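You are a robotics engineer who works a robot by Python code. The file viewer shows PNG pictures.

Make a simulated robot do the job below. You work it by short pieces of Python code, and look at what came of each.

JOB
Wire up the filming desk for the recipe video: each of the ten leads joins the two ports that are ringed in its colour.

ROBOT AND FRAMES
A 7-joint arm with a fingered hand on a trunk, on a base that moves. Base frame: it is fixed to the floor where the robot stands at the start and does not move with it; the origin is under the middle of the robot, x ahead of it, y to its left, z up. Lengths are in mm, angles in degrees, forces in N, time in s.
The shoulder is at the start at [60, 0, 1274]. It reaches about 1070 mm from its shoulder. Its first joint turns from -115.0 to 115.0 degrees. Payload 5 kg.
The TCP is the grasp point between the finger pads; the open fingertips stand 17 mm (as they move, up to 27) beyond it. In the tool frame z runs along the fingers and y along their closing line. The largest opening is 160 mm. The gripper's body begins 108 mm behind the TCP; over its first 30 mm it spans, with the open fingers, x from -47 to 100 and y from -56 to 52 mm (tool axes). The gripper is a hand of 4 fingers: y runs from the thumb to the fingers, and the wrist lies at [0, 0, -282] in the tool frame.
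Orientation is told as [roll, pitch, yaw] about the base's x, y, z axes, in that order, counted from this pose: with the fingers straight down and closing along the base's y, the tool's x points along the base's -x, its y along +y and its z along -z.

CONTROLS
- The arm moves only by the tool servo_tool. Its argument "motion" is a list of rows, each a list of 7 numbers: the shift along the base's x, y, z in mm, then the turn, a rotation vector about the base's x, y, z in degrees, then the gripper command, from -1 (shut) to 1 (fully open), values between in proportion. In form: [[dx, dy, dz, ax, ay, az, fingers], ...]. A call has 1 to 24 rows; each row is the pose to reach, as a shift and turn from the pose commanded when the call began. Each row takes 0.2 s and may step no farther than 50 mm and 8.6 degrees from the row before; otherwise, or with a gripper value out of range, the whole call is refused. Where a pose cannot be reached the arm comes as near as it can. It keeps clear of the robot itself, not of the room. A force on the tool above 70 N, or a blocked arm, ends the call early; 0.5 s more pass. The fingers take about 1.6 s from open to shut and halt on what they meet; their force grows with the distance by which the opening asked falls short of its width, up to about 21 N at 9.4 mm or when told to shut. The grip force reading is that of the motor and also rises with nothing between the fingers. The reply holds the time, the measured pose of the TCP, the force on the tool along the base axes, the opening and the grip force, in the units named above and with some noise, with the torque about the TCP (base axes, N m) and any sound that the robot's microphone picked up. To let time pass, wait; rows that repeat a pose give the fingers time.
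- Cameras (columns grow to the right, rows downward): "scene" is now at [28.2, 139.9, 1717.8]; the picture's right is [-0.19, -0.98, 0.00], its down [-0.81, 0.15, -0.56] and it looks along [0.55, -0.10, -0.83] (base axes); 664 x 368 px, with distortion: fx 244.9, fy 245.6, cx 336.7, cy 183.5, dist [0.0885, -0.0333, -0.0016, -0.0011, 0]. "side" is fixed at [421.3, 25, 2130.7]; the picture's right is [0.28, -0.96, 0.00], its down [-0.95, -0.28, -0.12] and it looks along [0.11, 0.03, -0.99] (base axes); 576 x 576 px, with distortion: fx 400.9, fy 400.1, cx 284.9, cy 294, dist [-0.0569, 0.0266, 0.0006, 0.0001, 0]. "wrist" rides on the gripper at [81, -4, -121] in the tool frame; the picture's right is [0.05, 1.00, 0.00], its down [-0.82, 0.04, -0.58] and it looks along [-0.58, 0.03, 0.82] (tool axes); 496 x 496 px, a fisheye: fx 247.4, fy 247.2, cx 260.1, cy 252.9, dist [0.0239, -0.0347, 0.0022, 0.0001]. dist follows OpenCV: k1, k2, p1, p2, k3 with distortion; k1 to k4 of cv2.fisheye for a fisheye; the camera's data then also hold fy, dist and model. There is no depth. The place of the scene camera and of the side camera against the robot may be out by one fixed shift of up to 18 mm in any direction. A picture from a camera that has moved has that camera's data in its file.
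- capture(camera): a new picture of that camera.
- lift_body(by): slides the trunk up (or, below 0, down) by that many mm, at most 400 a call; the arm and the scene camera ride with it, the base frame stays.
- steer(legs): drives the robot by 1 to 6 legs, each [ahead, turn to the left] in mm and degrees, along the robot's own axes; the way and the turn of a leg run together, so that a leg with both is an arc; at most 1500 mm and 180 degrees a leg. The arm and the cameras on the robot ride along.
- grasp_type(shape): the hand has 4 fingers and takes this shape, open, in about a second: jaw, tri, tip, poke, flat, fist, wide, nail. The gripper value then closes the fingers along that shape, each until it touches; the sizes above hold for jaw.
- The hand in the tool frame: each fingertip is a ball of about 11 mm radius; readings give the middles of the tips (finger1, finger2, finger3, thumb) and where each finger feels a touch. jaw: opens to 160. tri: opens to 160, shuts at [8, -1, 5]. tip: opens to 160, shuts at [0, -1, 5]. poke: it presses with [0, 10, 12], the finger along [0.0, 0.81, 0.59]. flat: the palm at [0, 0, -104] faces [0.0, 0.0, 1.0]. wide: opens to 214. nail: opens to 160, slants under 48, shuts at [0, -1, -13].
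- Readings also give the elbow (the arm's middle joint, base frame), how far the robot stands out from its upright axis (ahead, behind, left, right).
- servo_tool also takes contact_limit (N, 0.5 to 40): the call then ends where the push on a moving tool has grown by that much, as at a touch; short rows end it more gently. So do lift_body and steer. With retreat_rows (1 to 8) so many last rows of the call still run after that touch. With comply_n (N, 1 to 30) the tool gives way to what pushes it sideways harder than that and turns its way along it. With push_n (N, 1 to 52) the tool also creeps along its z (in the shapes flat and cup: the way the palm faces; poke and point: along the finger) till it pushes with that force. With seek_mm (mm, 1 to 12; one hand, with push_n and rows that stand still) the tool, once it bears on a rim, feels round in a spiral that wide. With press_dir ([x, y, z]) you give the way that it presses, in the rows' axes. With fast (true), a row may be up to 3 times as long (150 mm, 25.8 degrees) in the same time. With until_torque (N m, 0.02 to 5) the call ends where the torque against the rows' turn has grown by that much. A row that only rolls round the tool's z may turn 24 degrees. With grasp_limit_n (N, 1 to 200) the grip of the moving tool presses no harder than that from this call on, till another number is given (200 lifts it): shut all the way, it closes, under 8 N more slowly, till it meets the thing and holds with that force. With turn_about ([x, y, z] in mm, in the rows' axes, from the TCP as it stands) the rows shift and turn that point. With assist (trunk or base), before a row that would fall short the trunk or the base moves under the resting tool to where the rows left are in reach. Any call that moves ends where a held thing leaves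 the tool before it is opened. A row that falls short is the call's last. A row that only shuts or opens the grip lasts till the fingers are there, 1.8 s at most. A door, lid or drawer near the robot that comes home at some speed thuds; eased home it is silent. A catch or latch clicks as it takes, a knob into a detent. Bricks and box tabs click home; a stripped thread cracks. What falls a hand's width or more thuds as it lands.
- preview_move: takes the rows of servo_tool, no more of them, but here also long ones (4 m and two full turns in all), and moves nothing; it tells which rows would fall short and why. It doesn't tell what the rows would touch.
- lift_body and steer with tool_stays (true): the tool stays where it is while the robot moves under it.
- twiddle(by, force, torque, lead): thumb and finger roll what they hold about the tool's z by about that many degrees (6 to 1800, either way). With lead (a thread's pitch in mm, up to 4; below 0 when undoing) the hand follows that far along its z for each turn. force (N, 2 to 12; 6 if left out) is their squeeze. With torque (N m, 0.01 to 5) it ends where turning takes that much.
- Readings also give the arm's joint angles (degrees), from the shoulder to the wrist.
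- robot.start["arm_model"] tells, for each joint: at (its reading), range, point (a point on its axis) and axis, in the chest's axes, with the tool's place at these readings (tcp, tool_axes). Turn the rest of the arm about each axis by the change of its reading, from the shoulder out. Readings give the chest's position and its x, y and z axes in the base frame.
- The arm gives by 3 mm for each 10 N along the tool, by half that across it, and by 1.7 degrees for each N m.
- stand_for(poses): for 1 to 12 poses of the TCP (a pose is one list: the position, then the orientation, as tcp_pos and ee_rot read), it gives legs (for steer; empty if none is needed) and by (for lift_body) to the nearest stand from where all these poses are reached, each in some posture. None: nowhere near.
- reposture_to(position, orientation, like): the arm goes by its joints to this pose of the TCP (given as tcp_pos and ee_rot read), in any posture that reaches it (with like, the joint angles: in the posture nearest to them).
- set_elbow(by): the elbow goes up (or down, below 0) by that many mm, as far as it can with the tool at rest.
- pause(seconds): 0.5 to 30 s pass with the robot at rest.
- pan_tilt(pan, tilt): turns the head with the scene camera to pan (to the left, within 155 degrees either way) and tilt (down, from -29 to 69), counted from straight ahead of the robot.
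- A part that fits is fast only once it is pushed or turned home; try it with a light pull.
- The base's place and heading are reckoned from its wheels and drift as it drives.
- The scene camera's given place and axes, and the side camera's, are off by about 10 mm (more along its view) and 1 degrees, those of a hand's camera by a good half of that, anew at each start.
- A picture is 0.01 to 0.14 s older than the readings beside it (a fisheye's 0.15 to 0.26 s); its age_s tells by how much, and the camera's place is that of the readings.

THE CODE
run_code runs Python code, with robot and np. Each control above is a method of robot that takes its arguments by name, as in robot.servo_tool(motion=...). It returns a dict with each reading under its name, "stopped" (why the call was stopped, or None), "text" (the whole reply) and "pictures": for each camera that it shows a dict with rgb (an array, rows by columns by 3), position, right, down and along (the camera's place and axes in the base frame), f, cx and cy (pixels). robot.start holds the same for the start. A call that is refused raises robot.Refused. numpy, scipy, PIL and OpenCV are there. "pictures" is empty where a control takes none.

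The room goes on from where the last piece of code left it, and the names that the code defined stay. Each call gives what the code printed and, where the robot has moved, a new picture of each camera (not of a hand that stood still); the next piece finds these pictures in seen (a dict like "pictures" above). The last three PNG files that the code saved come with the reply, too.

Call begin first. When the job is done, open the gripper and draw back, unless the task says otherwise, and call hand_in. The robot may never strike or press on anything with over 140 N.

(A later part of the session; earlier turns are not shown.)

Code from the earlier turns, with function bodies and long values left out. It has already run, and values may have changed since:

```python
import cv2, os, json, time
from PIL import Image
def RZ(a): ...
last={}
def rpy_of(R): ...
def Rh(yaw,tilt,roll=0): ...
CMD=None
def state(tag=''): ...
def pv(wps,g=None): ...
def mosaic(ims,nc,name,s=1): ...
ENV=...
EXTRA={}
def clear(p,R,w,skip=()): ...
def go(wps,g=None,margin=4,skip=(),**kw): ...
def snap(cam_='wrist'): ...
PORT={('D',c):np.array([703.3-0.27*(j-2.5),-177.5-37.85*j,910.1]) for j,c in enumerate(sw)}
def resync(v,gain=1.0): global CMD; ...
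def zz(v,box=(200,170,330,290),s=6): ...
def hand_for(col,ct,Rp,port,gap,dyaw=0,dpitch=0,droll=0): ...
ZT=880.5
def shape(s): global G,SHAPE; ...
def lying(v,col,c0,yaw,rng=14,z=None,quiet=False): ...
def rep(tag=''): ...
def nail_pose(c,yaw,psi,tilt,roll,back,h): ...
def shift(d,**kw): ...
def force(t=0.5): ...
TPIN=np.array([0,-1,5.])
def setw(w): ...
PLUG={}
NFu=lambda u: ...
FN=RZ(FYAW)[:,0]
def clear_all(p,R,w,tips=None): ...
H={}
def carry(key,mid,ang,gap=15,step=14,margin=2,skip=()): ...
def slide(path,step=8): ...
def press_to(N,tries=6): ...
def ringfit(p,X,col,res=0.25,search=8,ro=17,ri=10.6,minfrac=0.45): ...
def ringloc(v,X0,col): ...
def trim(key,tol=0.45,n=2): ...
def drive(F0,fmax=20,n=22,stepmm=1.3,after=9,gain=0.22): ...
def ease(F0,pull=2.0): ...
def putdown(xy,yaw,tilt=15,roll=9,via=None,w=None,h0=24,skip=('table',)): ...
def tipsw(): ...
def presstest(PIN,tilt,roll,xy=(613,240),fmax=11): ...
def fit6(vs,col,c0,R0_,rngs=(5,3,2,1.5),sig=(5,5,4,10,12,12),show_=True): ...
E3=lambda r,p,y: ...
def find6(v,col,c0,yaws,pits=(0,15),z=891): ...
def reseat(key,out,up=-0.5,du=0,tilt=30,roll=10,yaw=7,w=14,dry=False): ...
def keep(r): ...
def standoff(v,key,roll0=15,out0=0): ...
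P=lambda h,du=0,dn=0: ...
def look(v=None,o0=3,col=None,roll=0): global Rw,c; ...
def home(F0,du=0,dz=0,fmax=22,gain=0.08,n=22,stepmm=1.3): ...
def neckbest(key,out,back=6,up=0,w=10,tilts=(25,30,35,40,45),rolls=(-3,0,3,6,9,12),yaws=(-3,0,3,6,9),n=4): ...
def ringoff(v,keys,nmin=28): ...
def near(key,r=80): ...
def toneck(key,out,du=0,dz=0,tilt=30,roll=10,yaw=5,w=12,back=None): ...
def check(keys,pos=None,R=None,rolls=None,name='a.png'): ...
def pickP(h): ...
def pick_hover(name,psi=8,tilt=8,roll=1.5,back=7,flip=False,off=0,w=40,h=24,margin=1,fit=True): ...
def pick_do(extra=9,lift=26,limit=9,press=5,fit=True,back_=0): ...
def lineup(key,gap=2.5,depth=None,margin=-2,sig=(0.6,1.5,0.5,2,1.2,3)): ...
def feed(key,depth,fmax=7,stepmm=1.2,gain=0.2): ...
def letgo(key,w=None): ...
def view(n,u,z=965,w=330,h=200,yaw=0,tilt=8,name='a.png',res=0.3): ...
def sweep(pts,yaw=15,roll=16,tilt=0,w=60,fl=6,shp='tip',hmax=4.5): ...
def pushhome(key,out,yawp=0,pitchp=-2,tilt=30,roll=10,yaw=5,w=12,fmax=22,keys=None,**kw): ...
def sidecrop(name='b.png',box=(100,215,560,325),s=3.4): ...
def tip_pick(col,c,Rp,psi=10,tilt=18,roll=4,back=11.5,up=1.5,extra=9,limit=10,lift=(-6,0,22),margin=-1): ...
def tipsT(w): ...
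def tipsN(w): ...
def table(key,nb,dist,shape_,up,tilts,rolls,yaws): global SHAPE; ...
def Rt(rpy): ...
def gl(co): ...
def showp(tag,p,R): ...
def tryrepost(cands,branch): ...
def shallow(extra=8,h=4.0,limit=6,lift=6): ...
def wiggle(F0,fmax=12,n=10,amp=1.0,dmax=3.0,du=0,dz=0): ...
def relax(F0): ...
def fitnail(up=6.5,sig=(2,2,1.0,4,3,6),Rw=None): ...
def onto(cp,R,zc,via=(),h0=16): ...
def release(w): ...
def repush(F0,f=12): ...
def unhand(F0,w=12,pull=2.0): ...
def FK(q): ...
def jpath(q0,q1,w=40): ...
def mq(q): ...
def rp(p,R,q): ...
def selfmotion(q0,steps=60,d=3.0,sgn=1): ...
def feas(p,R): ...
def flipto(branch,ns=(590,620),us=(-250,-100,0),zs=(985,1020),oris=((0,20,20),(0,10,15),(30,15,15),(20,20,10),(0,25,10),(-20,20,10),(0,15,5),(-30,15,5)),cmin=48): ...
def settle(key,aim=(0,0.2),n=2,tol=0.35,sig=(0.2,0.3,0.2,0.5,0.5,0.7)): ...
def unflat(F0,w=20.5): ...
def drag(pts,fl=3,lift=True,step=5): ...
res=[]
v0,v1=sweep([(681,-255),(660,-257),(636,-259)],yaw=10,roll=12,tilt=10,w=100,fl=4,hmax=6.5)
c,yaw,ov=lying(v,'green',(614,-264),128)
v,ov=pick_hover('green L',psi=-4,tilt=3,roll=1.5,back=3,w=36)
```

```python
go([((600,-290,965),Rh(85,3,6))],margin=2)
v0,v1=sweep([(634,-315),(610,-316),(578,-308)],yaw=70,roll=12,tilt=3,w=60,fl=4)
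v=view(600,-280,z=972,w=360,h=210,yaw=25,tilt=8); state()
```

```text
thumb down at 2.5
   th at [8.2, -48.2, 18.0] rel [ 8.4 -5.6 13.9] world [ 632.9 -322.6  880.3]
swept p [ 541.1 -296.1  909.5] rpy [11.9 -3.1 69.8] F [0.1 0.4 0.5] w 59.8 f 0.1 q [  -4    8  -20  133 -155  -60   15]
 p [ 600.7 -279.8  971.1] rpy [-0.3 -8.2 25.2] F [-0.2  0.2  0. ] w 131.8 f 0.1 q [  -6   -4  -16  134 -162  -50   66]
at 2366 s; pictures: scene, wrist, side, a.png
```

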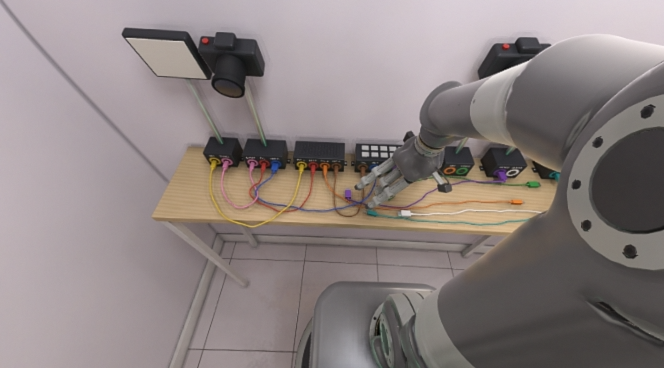

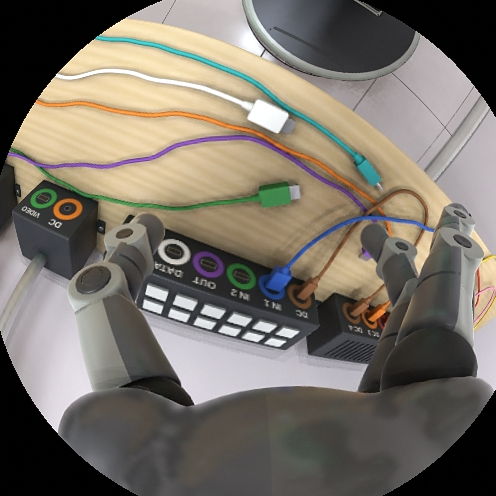

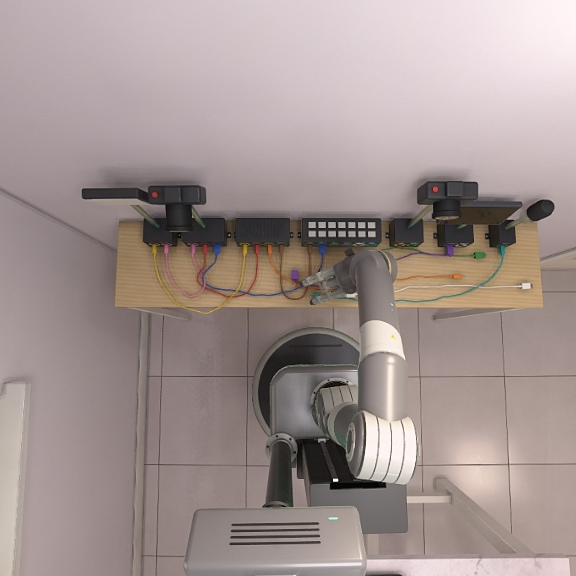

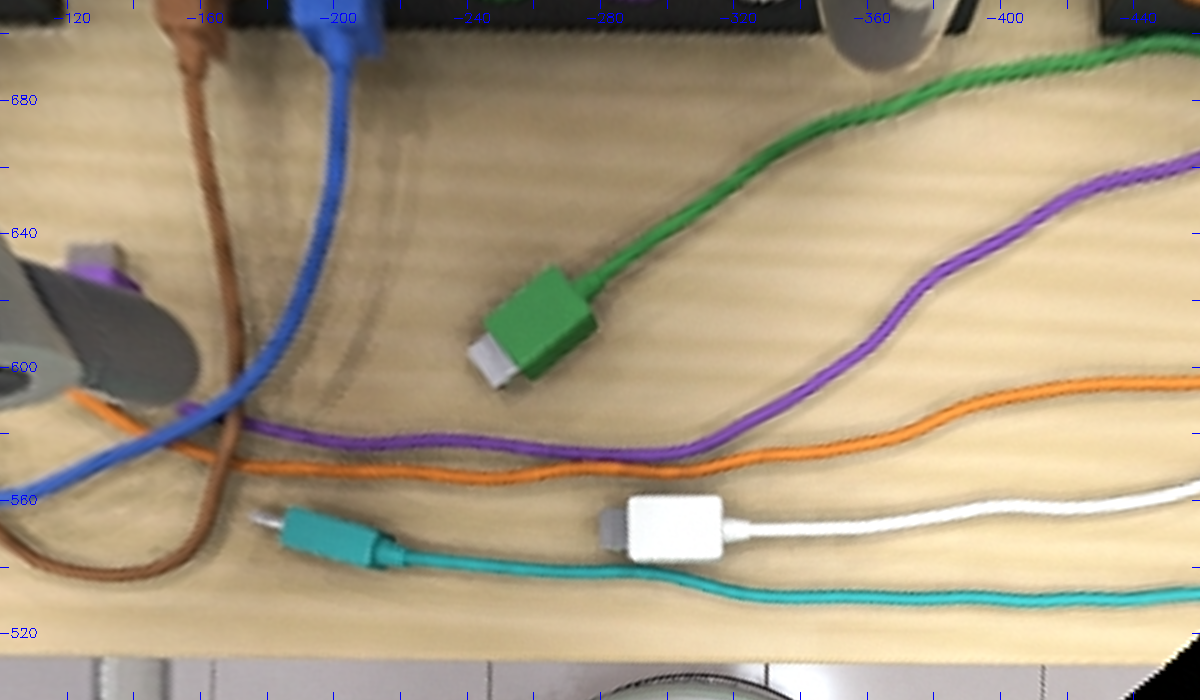

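```python
c,yaw,ov=lying(v,'green',(612,-264),128); PLUG['green L']=(c,yaw)
cW,yW,ov=lying(v,'white',(551,-304),90); PLUG['white L']=(cW,yW)
setw(60); shape('nail')
for psi in (-6,-10,-14,-18):
    p,R=nail_pose(c,yaw,psi,3,1.0,5,0); print(psi,{k:x for k,x in clear_all(p,R,28).items() if k[1]!='table'})
v,ov=pick_hover('green L',psi=-13,tilt=3,roll=1.0,back=5,w=36)
Image.fromarray(ov).save('a.png')
```

```text
green lying at [ 612.  -262.6  886.5] yaw 129.5 cover 0.74 n 44 med 0.17
white lying at [ 551.1 -303.4  886.5] yaw 90.5 cover 0.94 n 51 med 0.51
-6 {('th', 'pDblue'): -1.7, ('th', 'rDblue'): 2.5, ('th', 'archblue'): 3.0}
-10 {('th', 'pDblue'): 0.4, ('th', 'rDblue'): 6.0}
-14 {('th', 'pDblue'): 3.6, ('th', 'D'): 9.4}
-18 {('th', 'pDblue'): 7.1, ('th', 'D'): 7.6}
green lying at [ 612.7 -263.9  886.5] yaw 129.5 cover 0.76 n 46 med 0.12
hover p [ 612.4 -268.5  903.3] rpy [  1.1  -3.1 116.2] F [-0.1  0.3 -0.2] w 36.0 f 0.0 q [  -9   11  -16  129 -159  -50  -25]
{('th', 'pDblue'): 3.8, ('th', 'D'): 9.2}
at 2377 s; pictures: scene, wrist, side, a.png
```

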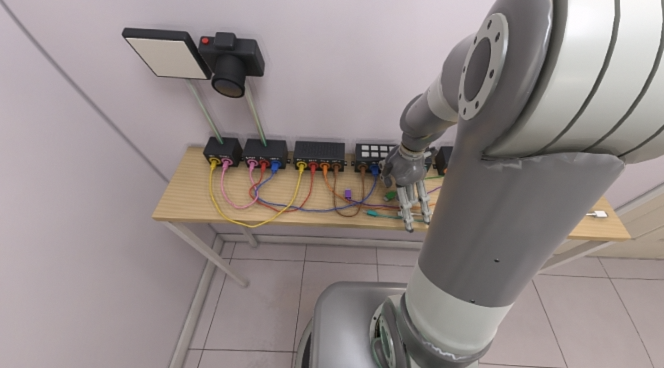

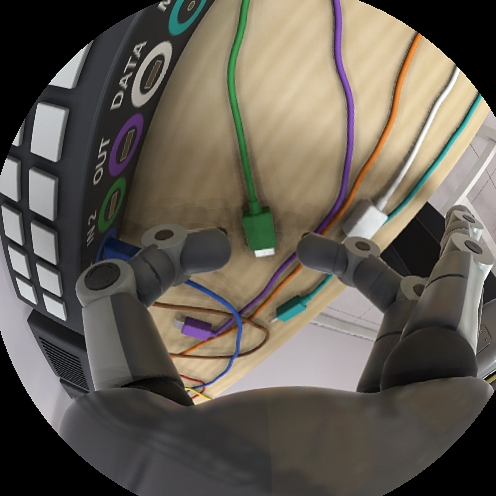

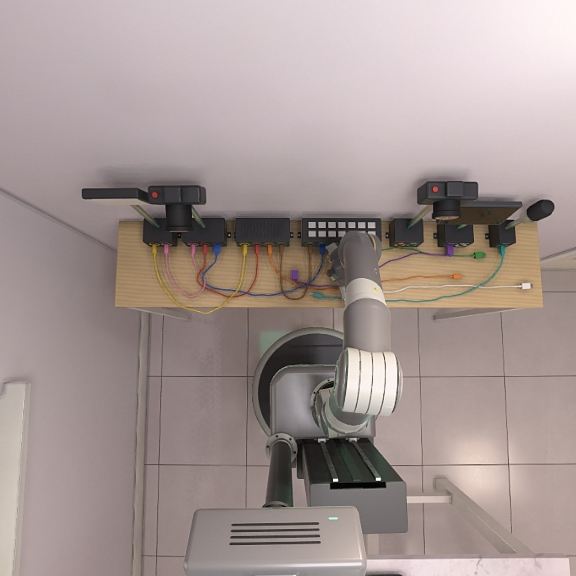

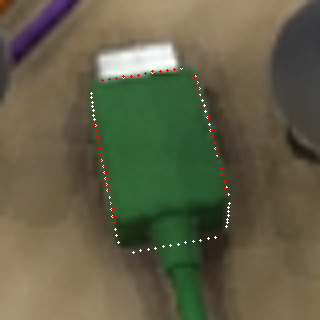

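```python
ims=pick_do(extra=8,lift=24,limit=8,press=5); rep()
mosaic(ims,len(ims),'a.png',0.8)
```

```text
th at [0.7, -26.9, -2.1] rel [ 0.7  0.2 11.7] world [ 640.8 -256.1  880.3]
down: pinch height 11.5 off [-5.  -1.9  5.5]
lifted p [ 614.7 -266.1  900.8] rpy [  0.9  -3.  116.3] F [-0.1 -0.2 -0.1] w 14.5 f 8.0 q [ -10   11  -16  129 -159  -50  -25]
green held: d [-0.1 -0.   0.3 -0.1  1.8  4.2] n 61 20 med 0.24 rpy [ -1.1   1.7 125.4] pinch [-4.9  0.   5.3]
skew -8.6
 p [ 614.7 -266.1  900.8] rpy [  0.9  -3.  116.3] F [-0.1 -0.2 -0.1] w 14.5 f 8.0 q [ -10   11  -16  129 -159  -50  -25]
   tips [[29.9, 95.4, 4.8], [-0.4, 17.8, -11.9], [-30.4, 93.5, 5.2], [-0.2, -21.1, -14.2]]
   f2 at [-0.8, 7.5, -11.8] rel [ -0.4 -10.3   0.1] world [ 608.1 -269.2  912.7]
   th at [1.0, -10.9, -13.4] rel [ 1.2 10.2  0.8] world [ 625.4 -262.7  914. ]
at 2388 s; pictures: scene, wrist, side, a.png
```

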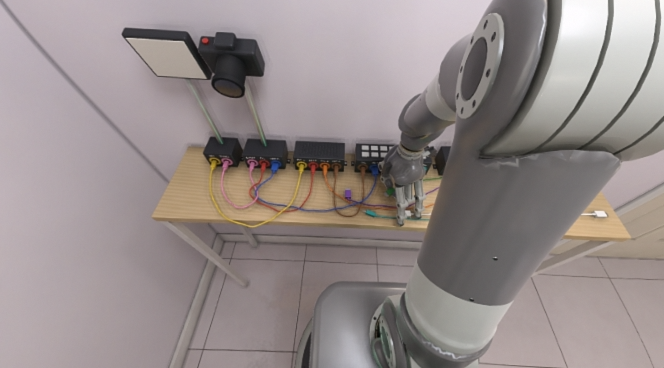

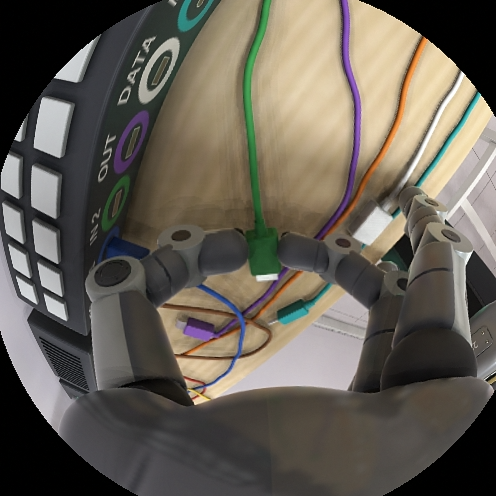

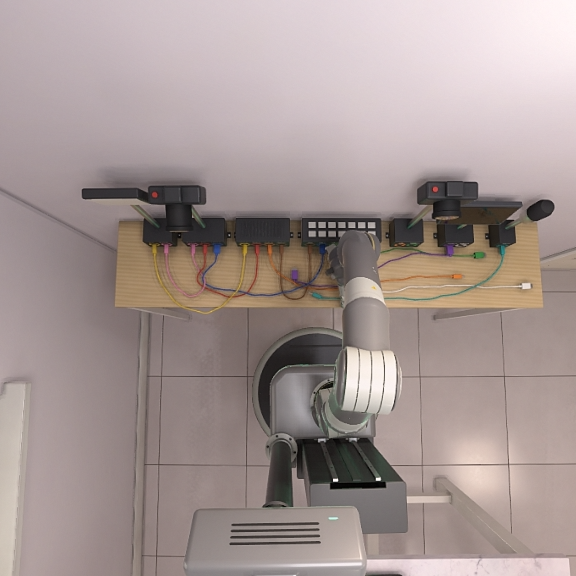

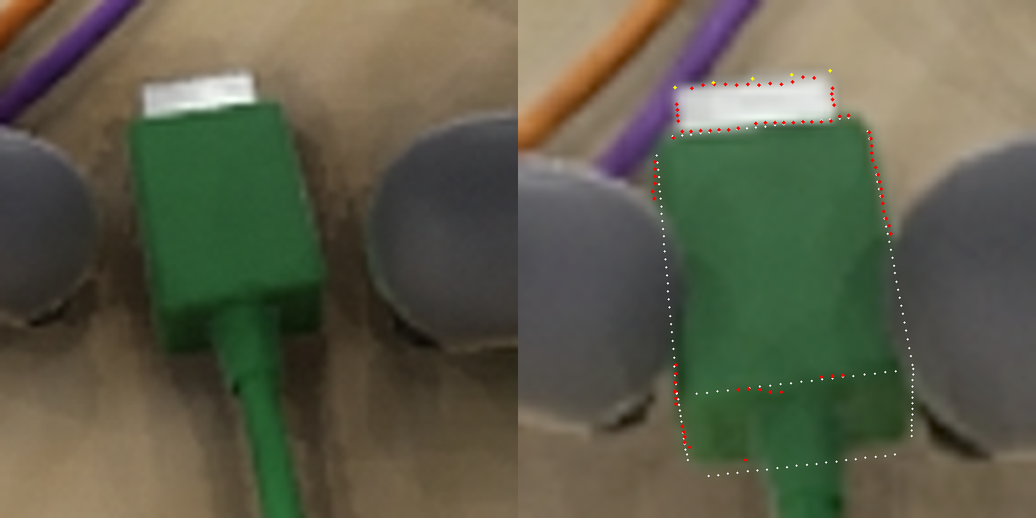

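```python
hd=111
R=RZ(hd)@H['Rp'].T; cp_=np.array([551.3,-315.0])+9*RZ(hd)[:2,0]; print(cp_.round(1),rpy_of(R).round(1))
P_=lambda xy,h,R=R:(np.array([xy[0],xy[1],ZT+h])-R@H['ct'],R)
v=onto(cp_,R,17.9,via=[P_((575,-270),38),P_((540,-282),36),P_(cp_,36)])
shift([0,0,0.4]); va,vb=release(28)
c,Rp,ims=fit6([vb],'green',[*cp_,898.5],E3(0,0,hd),sig=(4,4,1,5,5,10)); GL=(c,Rp)
mosaic([cv2.resize(zz(x,(200,160,320,280),4),(480,480)) for x in (v,va,vb)]+[cv2.resize(ims[0],(480,480))],4,'a.png',0.8)
```

```text
[ 548.1 -306.6] [  2.4  -4.4 102.2]
plug rpy [  0.  -0. 111.] {('th', 'table'): 11.3}
19.8:0.0 19.3:0.1 18.0:1.2 [ 548.8 -306.5  898.5]
green at [ 545.8 -305.5  898.1] h 17.6 rpy [ -3.4   0.2 123.5] n 119 med 0.24
at 2406 s; pictures: scene, wrist, side, a.png
```

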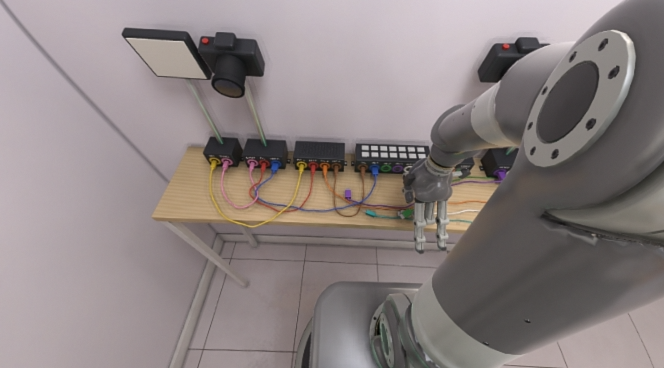

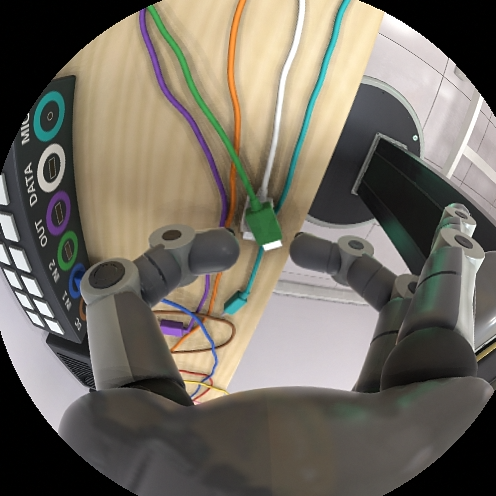

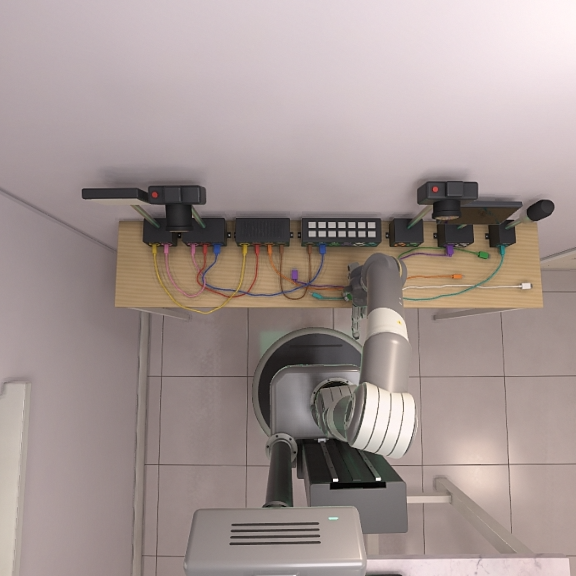

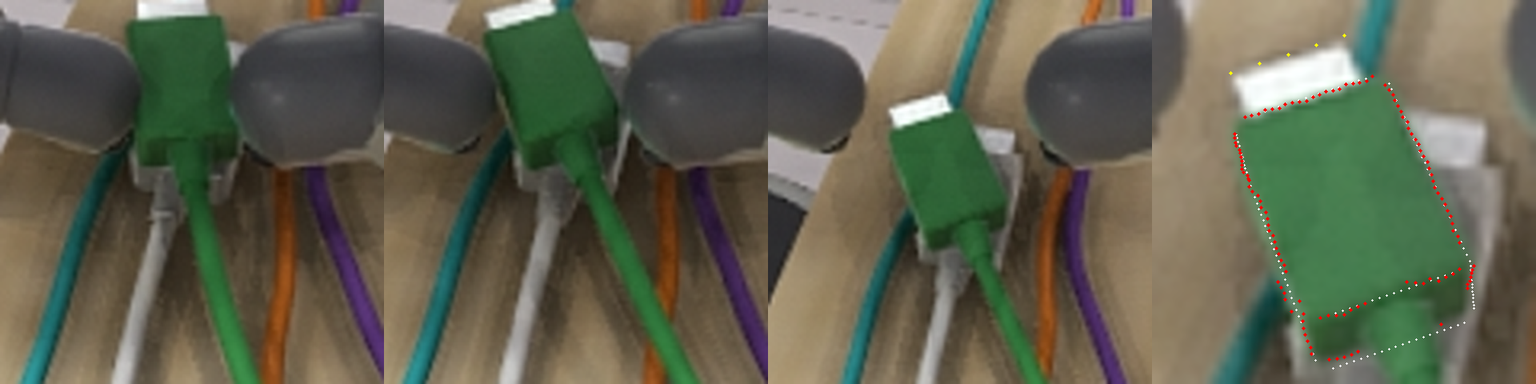

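```python
go([(CMD[0]*[1,1,0]+[0,0,965],CMD[1])],margin=2); shape('tip'); setw(40)
c,Rp=GL; c=np.r_[c[:2],ZT+18.0]; hd=123.5
R=Rh(hd+11,27,7); m=c+RZ(hd)@[-8.5,0,0]; p=m-R@TPIN; print(feas(p,R),clear_all(p,R,36))
go([(p+[0,0,50],Rh(120,15,5)),(p+[0,0,28],R)],margin=2,step=20,astep=6); force(); v=snap(); resync(v,.8); state()
c,Rp,ims=fit6([v],'green',c,E3(0,0,hd),sig=(3,3,0.6,3,3,6)); GL=(c,Rp)
mosaic([cv2.resize(zz(v,(190,150,330,290),4),(560,560)),cv2.resize(ims[0],(560,560))],2,'a.png')
```

```text
{1: np.float64(27.57504894799837), -1: np.float64(21.787195582447453)} {('th', 'table'): 3.5, ('wrist', 'lens2'): 7.0, ('f2', 'table'): 10.3}
Traceback (most recent call last):
  File "code317", line 4, in <module>
    go([(p+[0,0,50],Rh(120,15,5)),(p+[0,0,28],R)],margin=2,step=20,astep=6); force(); v=snap(); resync(v,.8); state()
    ~~^^^^^^^^^^^^^^^^^^^^^^^^^^^^^^^^^^^^^^^^^^^^^^^^^^^^^^^^^^^^^^^^^^^^^
  File "code19", line 36, in go
    if c[0]<margin: raise RuntimeError(f'clearance {c} at {p.round(0)} {rpy_of(R).round(0)}')
                    ^^^^^^^^^^^^^^^^^^^^^^^^^^^^^^^^^^^^^^^^^^^^^^^^^^^^^^^^^^^^^^^^^^^^^^^^^
RuntimeError: clearance (-1.0, 'wrist', 'lens2') at [ 552. -315.  931.] [  7. -27. 134.]
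at 2410 s; pictures: scene, wrist, side
```

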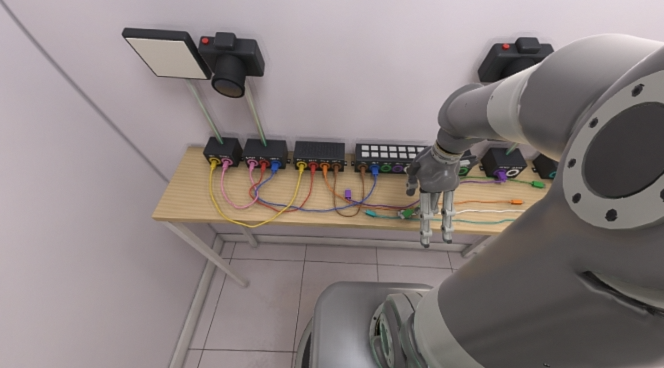

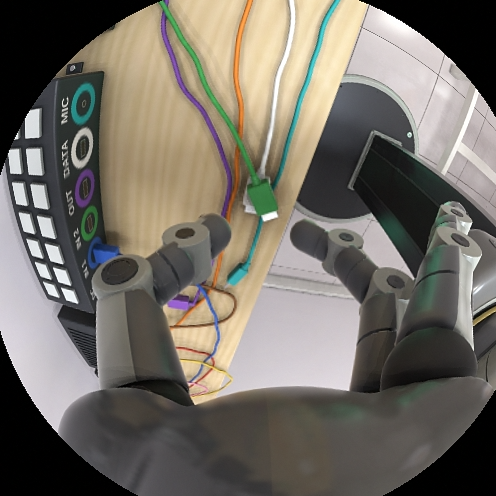

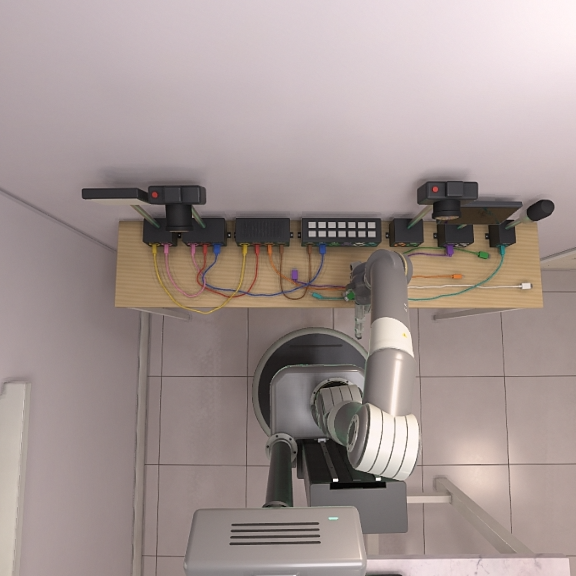

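```python
for tilt in (21,23,25):
  for psi in (8,11):
    R=Rh(hd+psi,tilt,7); p=m-R@TPIN; print(tilt,psi,[clear(p+[0,0,dz],R,36,('table',)) for dz in (0,12,24)])
print(ENV['lens2'])
key=('D','green'); tq=np.array([[29.5,94,4.8],[0.5,17.8,5.7],[-29.5,94,4.7],[0.3,-20.3,4.7]])
EXTRA.pop('archblue'); EXTRA.pop('archbrown')
for tilt in (23,26,29):
  for roll in (7,10):
    for yaw in (8,12):
        row=[]
        for depth in (4,9):
            R=Rh(yaw,tilt,roll); m_=PORT[key]-FN*(9-depth+14+9)+[0,-2.5,0]; p=m_-R@TPIN
            row.append(list(clear_all(p,R,15.9,tips=tq).items())[:3])
        print(tilt,roll,yaw,row)
```

```text
21 8 [(23.9, 'wrist', 'lens2'), (21.9, 'wrist', 'lens2'), (21.5, 'wrist', 'lens2')]
21 11 [(27.0, 'wrist', 'lens2'), (25.1, 'wrist', 'lens2'), (24.8, 'wrist', 'lens2')]
23 8 [(16.0, 'wrist', 'lens2'), (13.2, 'wrist', 'lens2'), (12.3, 'wrist', 'lens2')]
23 11 [(19.4, 'wrist', 'lens2'), (16.7, 'wrist', 'lens2'), (15.8, 'wrist', 'lens2')]
25 8 [(9.0, 'wrist', 'lens2'), (5.2, 'wrist', 'lens2'), (3.4, 'wrist', 'lens2')]
25 11 [(12.6, 'wrist', 'lens2'), (9.0, 'wrist', 'lens2'), (7.3, 'wrist', 'lens2')]
([687, -510, 1192], [735, -441, 1262])
23 7 8 [[(('f2', 'pDblue'), 0.8), (('f2', 'rDblue'), 2.8), (('f3', 'D'), 8.7)], [(('f2', 'pDblue'), -2.3), (('f2', 'rDblue'), 2.6), (('f3', 'D'), 3.7)]]
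23 7 12 [[(('f2', 'pDblue'), 2.2), (('f2', 'rDblue'), 3.7), (('f3', 'pDbrown'), 11.0)], [(('f2', 'pDblue'), -0.8), (('f2', 'rDblue'), 3.2), (('th', 'D'), 6.2)]]
23 10 8 [[(('f2', 'pDblue'), 1.5), (('f2', 'rDblue'), 4.2), (('f3', 'D'), 10.5)], [(('f2', 'pDblue'), -0.8), (('f2', 'rDblue'), 4.0), (('f3', 'D'), 5.5)]]
23 10 12 [[(('f2', 'pDblue'), 2.8), (('f2', 'rDblue'), 5.2), (('th', 'D'), 10.8)], [(('f2', 'pDblue'), 0.3), (('f2', 'rDblue'), 4.6), (('th', 'D'), 5.8)]]
26 7 8 [[(('f2', 'pDblue'), 1.1), (('f2', 'rDblue'), 2.8), (('f3', 'D'), 9.9)], [(('f2', 'pDblue'), -2.1), (('f2', 'rDblue'), 2.5), (('f3', 'D'), 4.9)]]
26 7 12 [[(('f2', 'pDblue'), 2.4), (('f2', 'rDblue'), 3.8), (('th', 'D'), 11.1)], [(('f2', 'pDblue'), -0.5), (('f2', 'rDblue'), 3.1), (('th', 'D'), 6.1)]]
26 10 8 [[(('f2', 'pDblue'), 1.7), (('f2', 'rDblue'), 4.2), (('th', 'D'), 11.9)], [(('f2', 'pDblue'), -0.6), (('f2', 'rDblue'), 3.9), (('th', 'D'), 6.9)]]
26 10 12 [[(('f2', 'pDblue'), 3.1), (('f2', 'rDblue'), 5.3), (('th', 'D'), 10.6)], [(('f2', 'pDblue'), 0.5), (('f2', 'rDblue'), 4.5), (('th', 'D'), 5.6)]]
29 7 8 [[(('f2', 'pDblue'), 1.3), (('f2', 'rDblue'), 2.8), (('f3', 'D'), 11.1)], [(('f2', 'pDblue'), -1.9), (('f2', 'rDblue'), 2.4), (('f3', 'D'), 6.1)]]
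29 7 12 [[(('f2', 'pDblue'), 2.7), (('f2', 'rDblue'), 4.0), (('th', 'D'), 11.0)], [(('f2', 'pDblue'), -0.2), (('f2', 'rDblue'), 3.1), (('th', 'D'), 6.0)]]
29 10 8 [[(('f2', 'pDblue'), 2.0), (('f2', 'rDblue'), 4.2), (('th', 'D'), 11.8)], [(('f2', 'pDblue'), -0.4), (('f2', 'rDblue'), 3.7), (('th', 'D'), 6.8)]]
29 10 12 [[(('f2', 'pDblue'), 3.4), (('f2', 'rDblue'), 5.4), (('th', 'D'), 10.5)], [(('f2', 'pDblue'), 0.7), (('f2', 'rDblue'), 4.4), (('th', 'D'), 5.5)]]
at 2410 s; pictures: none, as the robot has not moved
```

```python
R=Rh(hd+11,23,7.5); p=m-R@TPIN
go([(p+[0,0,50],Rh(120,12,5)),(p+[0,0,28],R)],margin=4,step=20,astep=6); force(); v=snap(); resync(v,.8); state()
c,Rp,ims=fit6([v],'green',c,E3(0,0,hd),sig=(3,3,0.6,3,3,6)); GL=(c,Rp)
mosaic([cv2.resize(zz(v,(190,150,330,290),4),(560,560)),cv2.resize(ims[0],(560,560))],2,'a.png')
```

```text
p [ 552.2 -314.2  932. ] rpy [  7.8 -22.9 134.5] F [-0.1 -0.1 -0.1] w 40.8 f 0.0 q [  -2   17  -21  121 -148  -80  -47]
green at [ 546.  -306.1  898.3] h 17.8 rpy [ -0.    1.2 124.3] n 98 med 0.19
at 2413 s; pictures: scene, wrist, side, a.png
```

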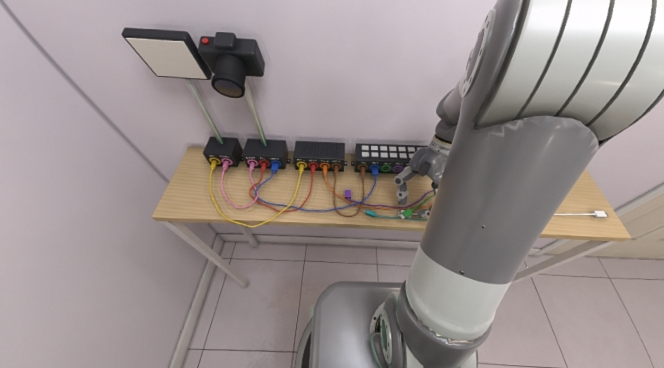

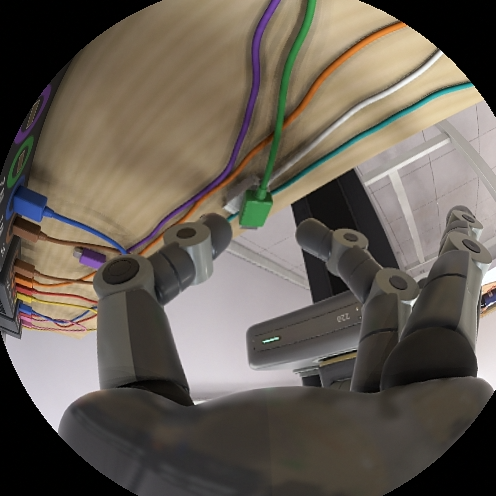

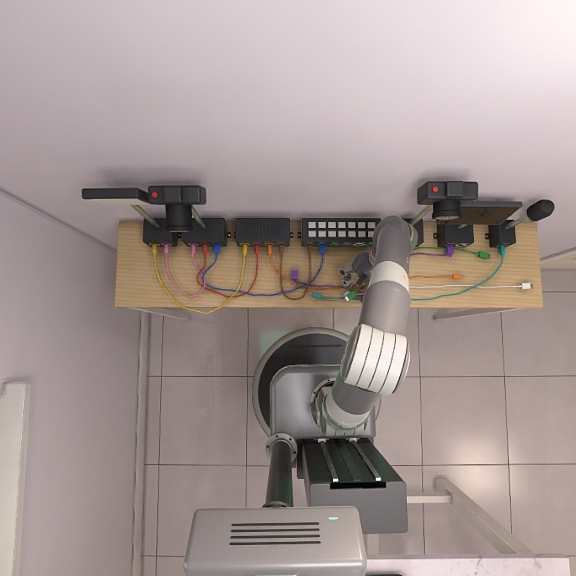

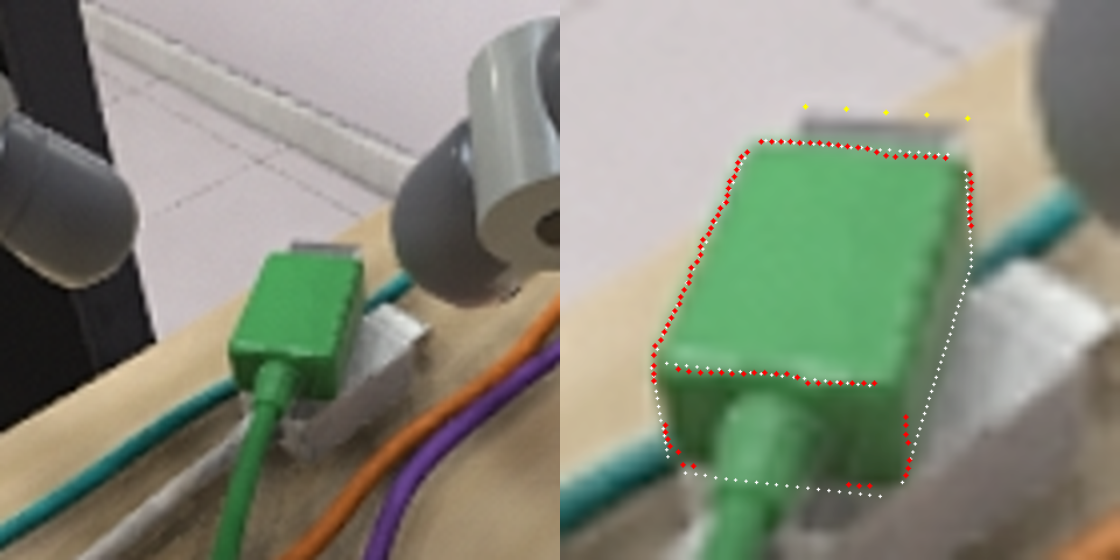

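```python
ims=tip_pick('green',c,E3(0,0,124.3),psi=10.5,tilt=23,roll=7,back=8.8,up=1.9,extra=34,limit=10,lift=(0,0,22)); rep()
mosaic(ims,len(ims),'a.png',0.75)
```

```text
pinch height 19.7 {('th', 'table'): 4.3}
at [-10.1  -0.6   1.8] None
shut p [ 553.8 -315.8  905.4] rpy [  6.9 -23.  134.8] F [0.1 0.6 0.5] w 14.5 f 9.6 q [  -1   20  -20  122 -147  -76  -51]
   tips [[30.4, 99.9, 2.6], [-0.4, 13.0, 6.4], [-30.0, 100.8, 2.0], [0.4, -24.0, 3.8]]
   f2 at [0.4, 6.2, 5.4] rel [ 0.8 -6.8 -1. ] world [ 548.  -319.6  901. ]
   th at [-0.3, -14.2, 5.3] rel [-0.7  9.8  1.5] world [ 561.2 -304.2  899.1]
lifted p [ 551.6 -314.   927.4] rpy [  6.8 -23.1 134.8] F [-0.3 -0.1  0. ] w 14.4 f 10.5 q [  -1   17  -21  121 -147  -79  -49]
green held: d [ 1.2  1.3  1.3  0.5 -0.3  8.5] n 66 3 med 0.09 rpy [  0.6  -0.2 132.9] pinch [-10.2  -1.1   0.7]
skew 4.6
 p [ 551.6 -314.   927.4] rpy [  6.8 -23.1 134.8] F [-0.3 -0.1  0. ] w 14.4 f 10.5 q [  -1   17  -21  121 -147  -79  -49]
   tips [[30.0, 94.1, 4.0], [-0.4, 13.0, 6.4], [-30.6, 95.0, 4.6], [0.4, -24.0, 3.8]]
   f2 at [0.4, 5.8, 5.5] rel [ 0.8 -7.2 -0.9] world [ 546.  -317.5  922.9]
   th at [0.3, -13.4, 4.7] rel [-0.1 10.6  0.9] world [ 559.1 -303.5  921.5]
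at 2424 s; pictures: scene, wrist, side, a.png
```

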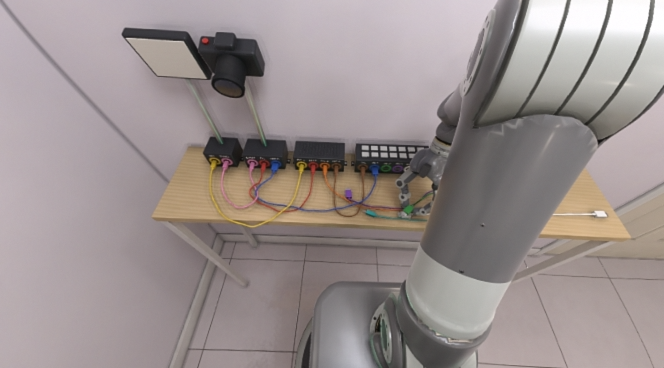

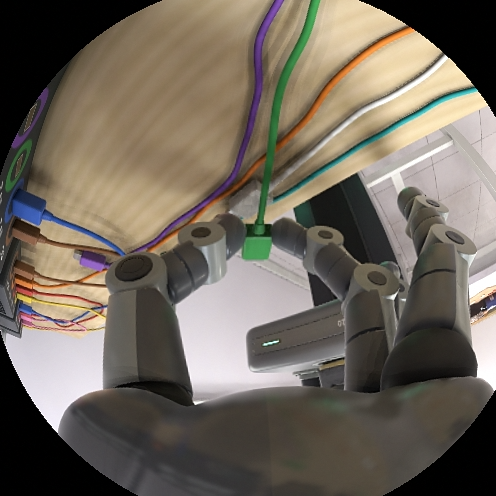

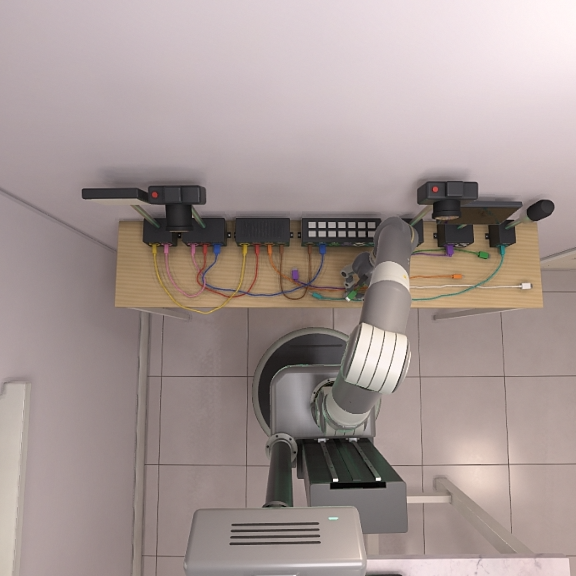

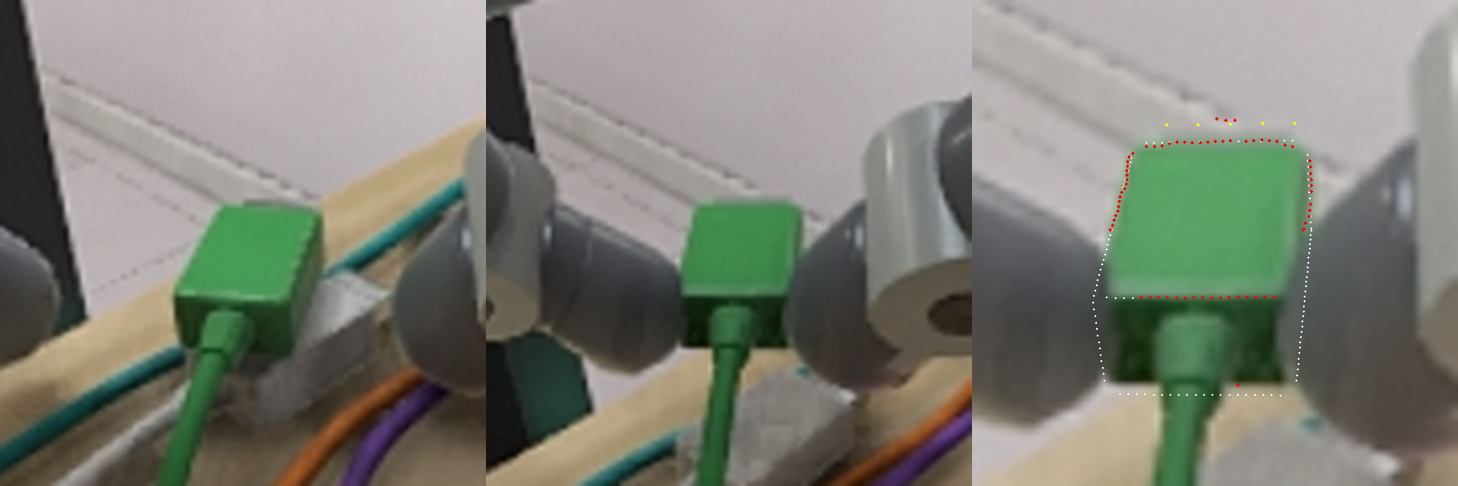

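```python
def options(key,depth,yaws=(0,3,6),rolls=(0,2),pitch=0):
    for dr in rolls:
        for dy in yaws:
            p,R=hand_for(H['col'],H['ct'],H['Rp'],PORT[key],-depth,dyaw=dy,droll=dr,dpitch=pitch); print('roll',dr,'yaw',dy,rpy_of(R).round(0),clear_all(p,R,last['grip_width'],tips=np.array(last['fingertips'])))
key=('D','green')
for depth in (3,6,9):
    print('depth',depth); options(key,depth,yaws=(5,8),rolls=(1,3),pitch=-3)
```

```text
depth 3
roll 1 yaw 5 [  7. -26.   6.] {('f2', 'pDblue'): 2.3, ('f2', 'rDblue'): 4.2, ('f3', 'D'): 9.1}
roll 1 yaw 8 [  7. -26.   9.] {('f2', 'pDblue'): 4.4, ('f2', 'rDblue'): 6.4}
roll 3 yaw 5 [ 10. -26.   6.] {('f2', 'pDblue'): 2.8, ('f2', 'rDblue'): 5.0, ('f3', 'D'): 9.2}
roll 3 yaw 8 [ 10. -26.   9.] {('f2', 'pDblue'): 4.9, ('f2', 'rDblue'): 7.1}
depth 6
roll 1 yaw 5 [  7. -26.   6.] {('f2', 'pDblue'): 0.2, ('f2', 'rDblue'): 3.7, ('f3', 'D'): 6.1}
roll 1 yaw 8 [  7. -26.   9.] {('f2', 'pDblue'): 2.4, ('f2', 'rDblue'): 5.5, ('th', 'D'): 11.0, ('f3', 'D'): 11.1}
roll 3 yaw 5 [ 10. -26.   6.] {('f2', 'pDblue'): 0.8, ('f2', 'rDblue'): 4.8, ('f3', 'D'): 6.2}
roll 3 yaw 8 [ 10. -26.   9.] {('f2', 'pDblue'): 2.9, ('f2', 'rDblue'): 6.6, ('th', 'D'): 11.0, ('f3', 'D'): 11.2}
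depth 9
roll 1 yaw 5 [  7. -26.   6.] {('f2', 'pDblue'): -1.5, ('f3', 'D'): 3.1, ('f2', 'rDblue'): 3.5, ('th', 'D'): 9.3}
roll 1 yaw 8 [  7. -26.   9.] {('f2', 'pDblue'): 0.8, ('f2', 'rDblue'): 5.1, ('th', 'D'): 8.0, ('f3', 'D'): 8.1}
roll 3 yaw 5 [ 10. -26.   6.] {('f2', 'pDblue'): -0.8, ('f3', 'D'): 3.2, ('f2', 'rDblue'): 4.7, ('th', 'D'): 9.3}
roll 3 yaw 8 [ 10. -26.   9.] {('f2', 'pDblue'): 1.4, ('f2', 'rDblue'): 6.2, ('th', 'D'): 8.0, ('f3', 'D'): 8.2}
at 2424 s; pictures: none, as the robot has not moved
```

```python
ang=dict(dyaw=6,dpitch=-2.5,droll=1.5)
p,R=hand_for('green',H['ct'],H['Rp'],PORT[key],9,**ang)
mid=[(np.array(a,float),b) for a,b in (((555,-305,940),Rh(118,16,7)),((580,-285,946),Rh(80,14,7)),((615,-265,946),Rh(35,17,8)))]+[(p+[-14,0,22],R)]
print(pv(mid+[(p+[-10,0,8],R),(p,R)]), feas(p,R))
im=carry(key,mid,ang,gap=9,step=12,margin=1); rep()
mosaic([im,cv2.resize(zz(H['v'],(190,180,330,320),4),(648,648))],2,'a.png',0.8)
```

```text
(21, 'every row is in reach') {1: np.float64(5.624866132456759), -1: np.float64(5.6119604805757035)}
pre p [ 658.4 -253.3  914.8] rpy [  8.2 -25.    6.9] F [-0.4  0.4 -0.3] w 14.4 f 10.0 q [ -10    4  -23  141 -119  -25   27]
green held: d [-0.1  0.9  0.   0.4 -1.6 -2.4] n 69 0 med 0.2 rpy [ 2.4 -3.9  3. ] pinch [-10.1  -2.1   0.6]
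ring [ 703.7 -252.5  910.1] Xr [ 702.7 -252.7  910.6] n 49
tip-port [-9.  -0.8  0.3]
 p [ 658.3 -253.3  914.9] rpy [  8.2 -25.1   6.9] F [-0.1  0.1 -0.3] w 14.4 f 9.7 q [ -10    4  -23  141 -119  -25   27]
   tips [[30.0, 94.1, 4.0], [-0.4, 13.0, 6.4], [-30.6, 95.0, 4.6], [0.4, -24.0, 3.8]]
   f2 at [0.9, 5.7, 5.1] rel [ 1.3 -7.3 -1.3] world [ 658.5 -246.9  910.7]
   th at [-0.2, -13.2, 5.1] rel [-0.6 10.8  1.3] world [ 662.9 -265.2  908.7]
at 2433 s; pictures: scene, wrist, side, a.png
```

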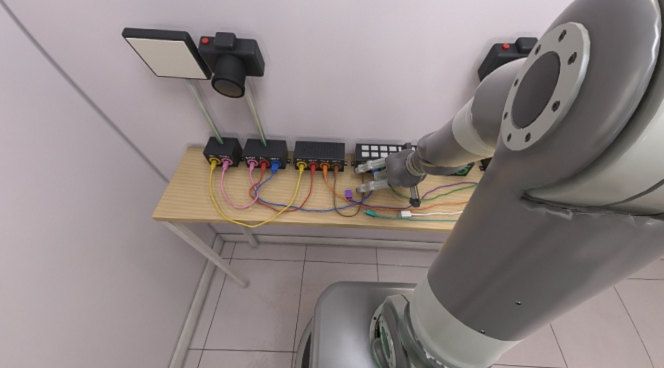

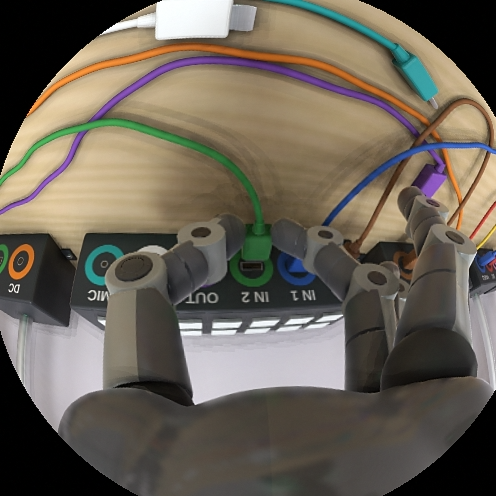

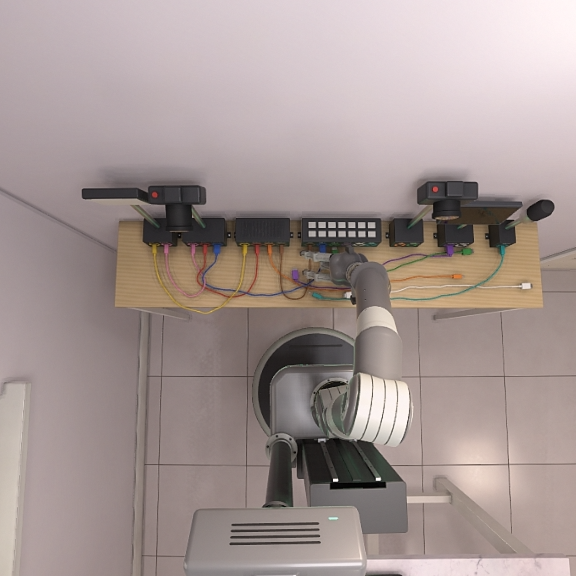

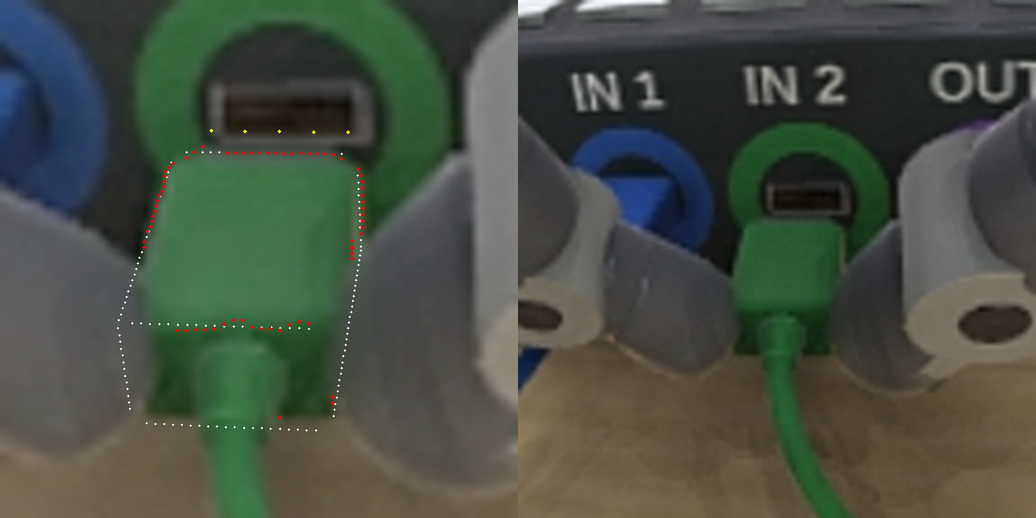

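```python
H['ang']=dict(dyaw=5,dpitch=-3,droll=1.5)
ims=lineup(key,sig=(0.3,0.4,0.3,0.7,0.5,0.7),margin=-3); state()
im0=settle(key,aim=(0.2,0.2),n=1,tol=0.6)
im=feed(key,5.5,fmax=7); rep()
mosaic([im0,im,cv2.resize(zz(H['v'],(215,205,305,295),7),(648,648))],3,'a.png',0.7)
```

```text
green held: d [-0.   0.  -0.   0.1 -0.1 -0.1] n 70 0 med 0.18 rpy [ 2.5 -4.   2.9] pinch [-10.1  -2.1   0.7]
ring [ 703.7 -252.5  910.1] Xr [ 702.8 -252.7  910.6] n 48
tip-port [-9.  -0.8  0.4]
at depth 9 [  7. -24.   9.] {('f2', 'pDblue'): -0.5, ('f2', 'rDblue'): 4.2, ('f3', 'D'): 7.0, ('th', 'D'): 8.5}
green held: d [ 0.1  0.   0.1 -0.  -0.3 -0.1] n 75 0 med 0.32 rpy [ 1.3 -3.3  4.5] pinch [-10.1  -2.1   0.6]
ring [ 703.7 -252.6  910.4] Xr [ 703.4 -252.7  910.6] n 37
tip-port [-1.4 -0.9  0.4]
green held: d [-0.  -0.  -0.  -0.1 -0.1 -0.1] n 72 0 med 0.25 rpy [ 1.2 -3.5  4.4] pinch [-10.1  -2.1   0.6]
ring [ 703.7 -253.3  910.2] Xr [ 703.  -253.5  910.6] n 35
tip-port [-1.5  0.1  0.4]
 p [ 667.5 -254.3  914.3] rpy [  7.  -24.2   9. ] F [-0.1 -0.1 -0.3] w 14.4 f 10.3 q [ -11    6  -23  139 -124  -26   30]
tip-port [-1.7  0.   0.5] [ 703.7 -253.4  910.3]
-0.6:(-0.3,-0.3,-0.1) -0.1:(-1.8,-0.3,0.1) -0.2:(-4.7,-0.9,0.2)
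green held: d [ 0.3  0.2  0.2 -1.4 -0.8 -0.1] n 74 0 med 0.18 rpy [-0.3 -4.3  4.4] pinch [-10.5  -2.1   0.4]
ring [ 703.7 -252.7  909.6] Xr [ 700.7 -253.5  911.4] n 30
tip-port [ 1.  -0.   1.5]
 p [ 667.7 -254.   915. ] rpy [  7.  -24.2   9. ] F [-4.6 -1.1  0.1] w 14.7 f 10.4 q [ -11    6  -23  139 -124  -26   31]
   tips [[30.0, 94.1, 4.0], [-0.4, 13.0, 6.4], [-30.6, 95.0, 4.6], [0.4, -23.6, 3.8]]
   f2 at [0.3, 6.2, 5.8] rel [ 0.7 -6.8 -0.6] world [ 668.4 -246.9  910.3]
   th at [0.8, -12.6, 5.2] rel [ 0.4 11.   1.4] world [ 671.6 -265.4  908.6]
at 2441 s; pictures: scene, wrist, side, a.png
```

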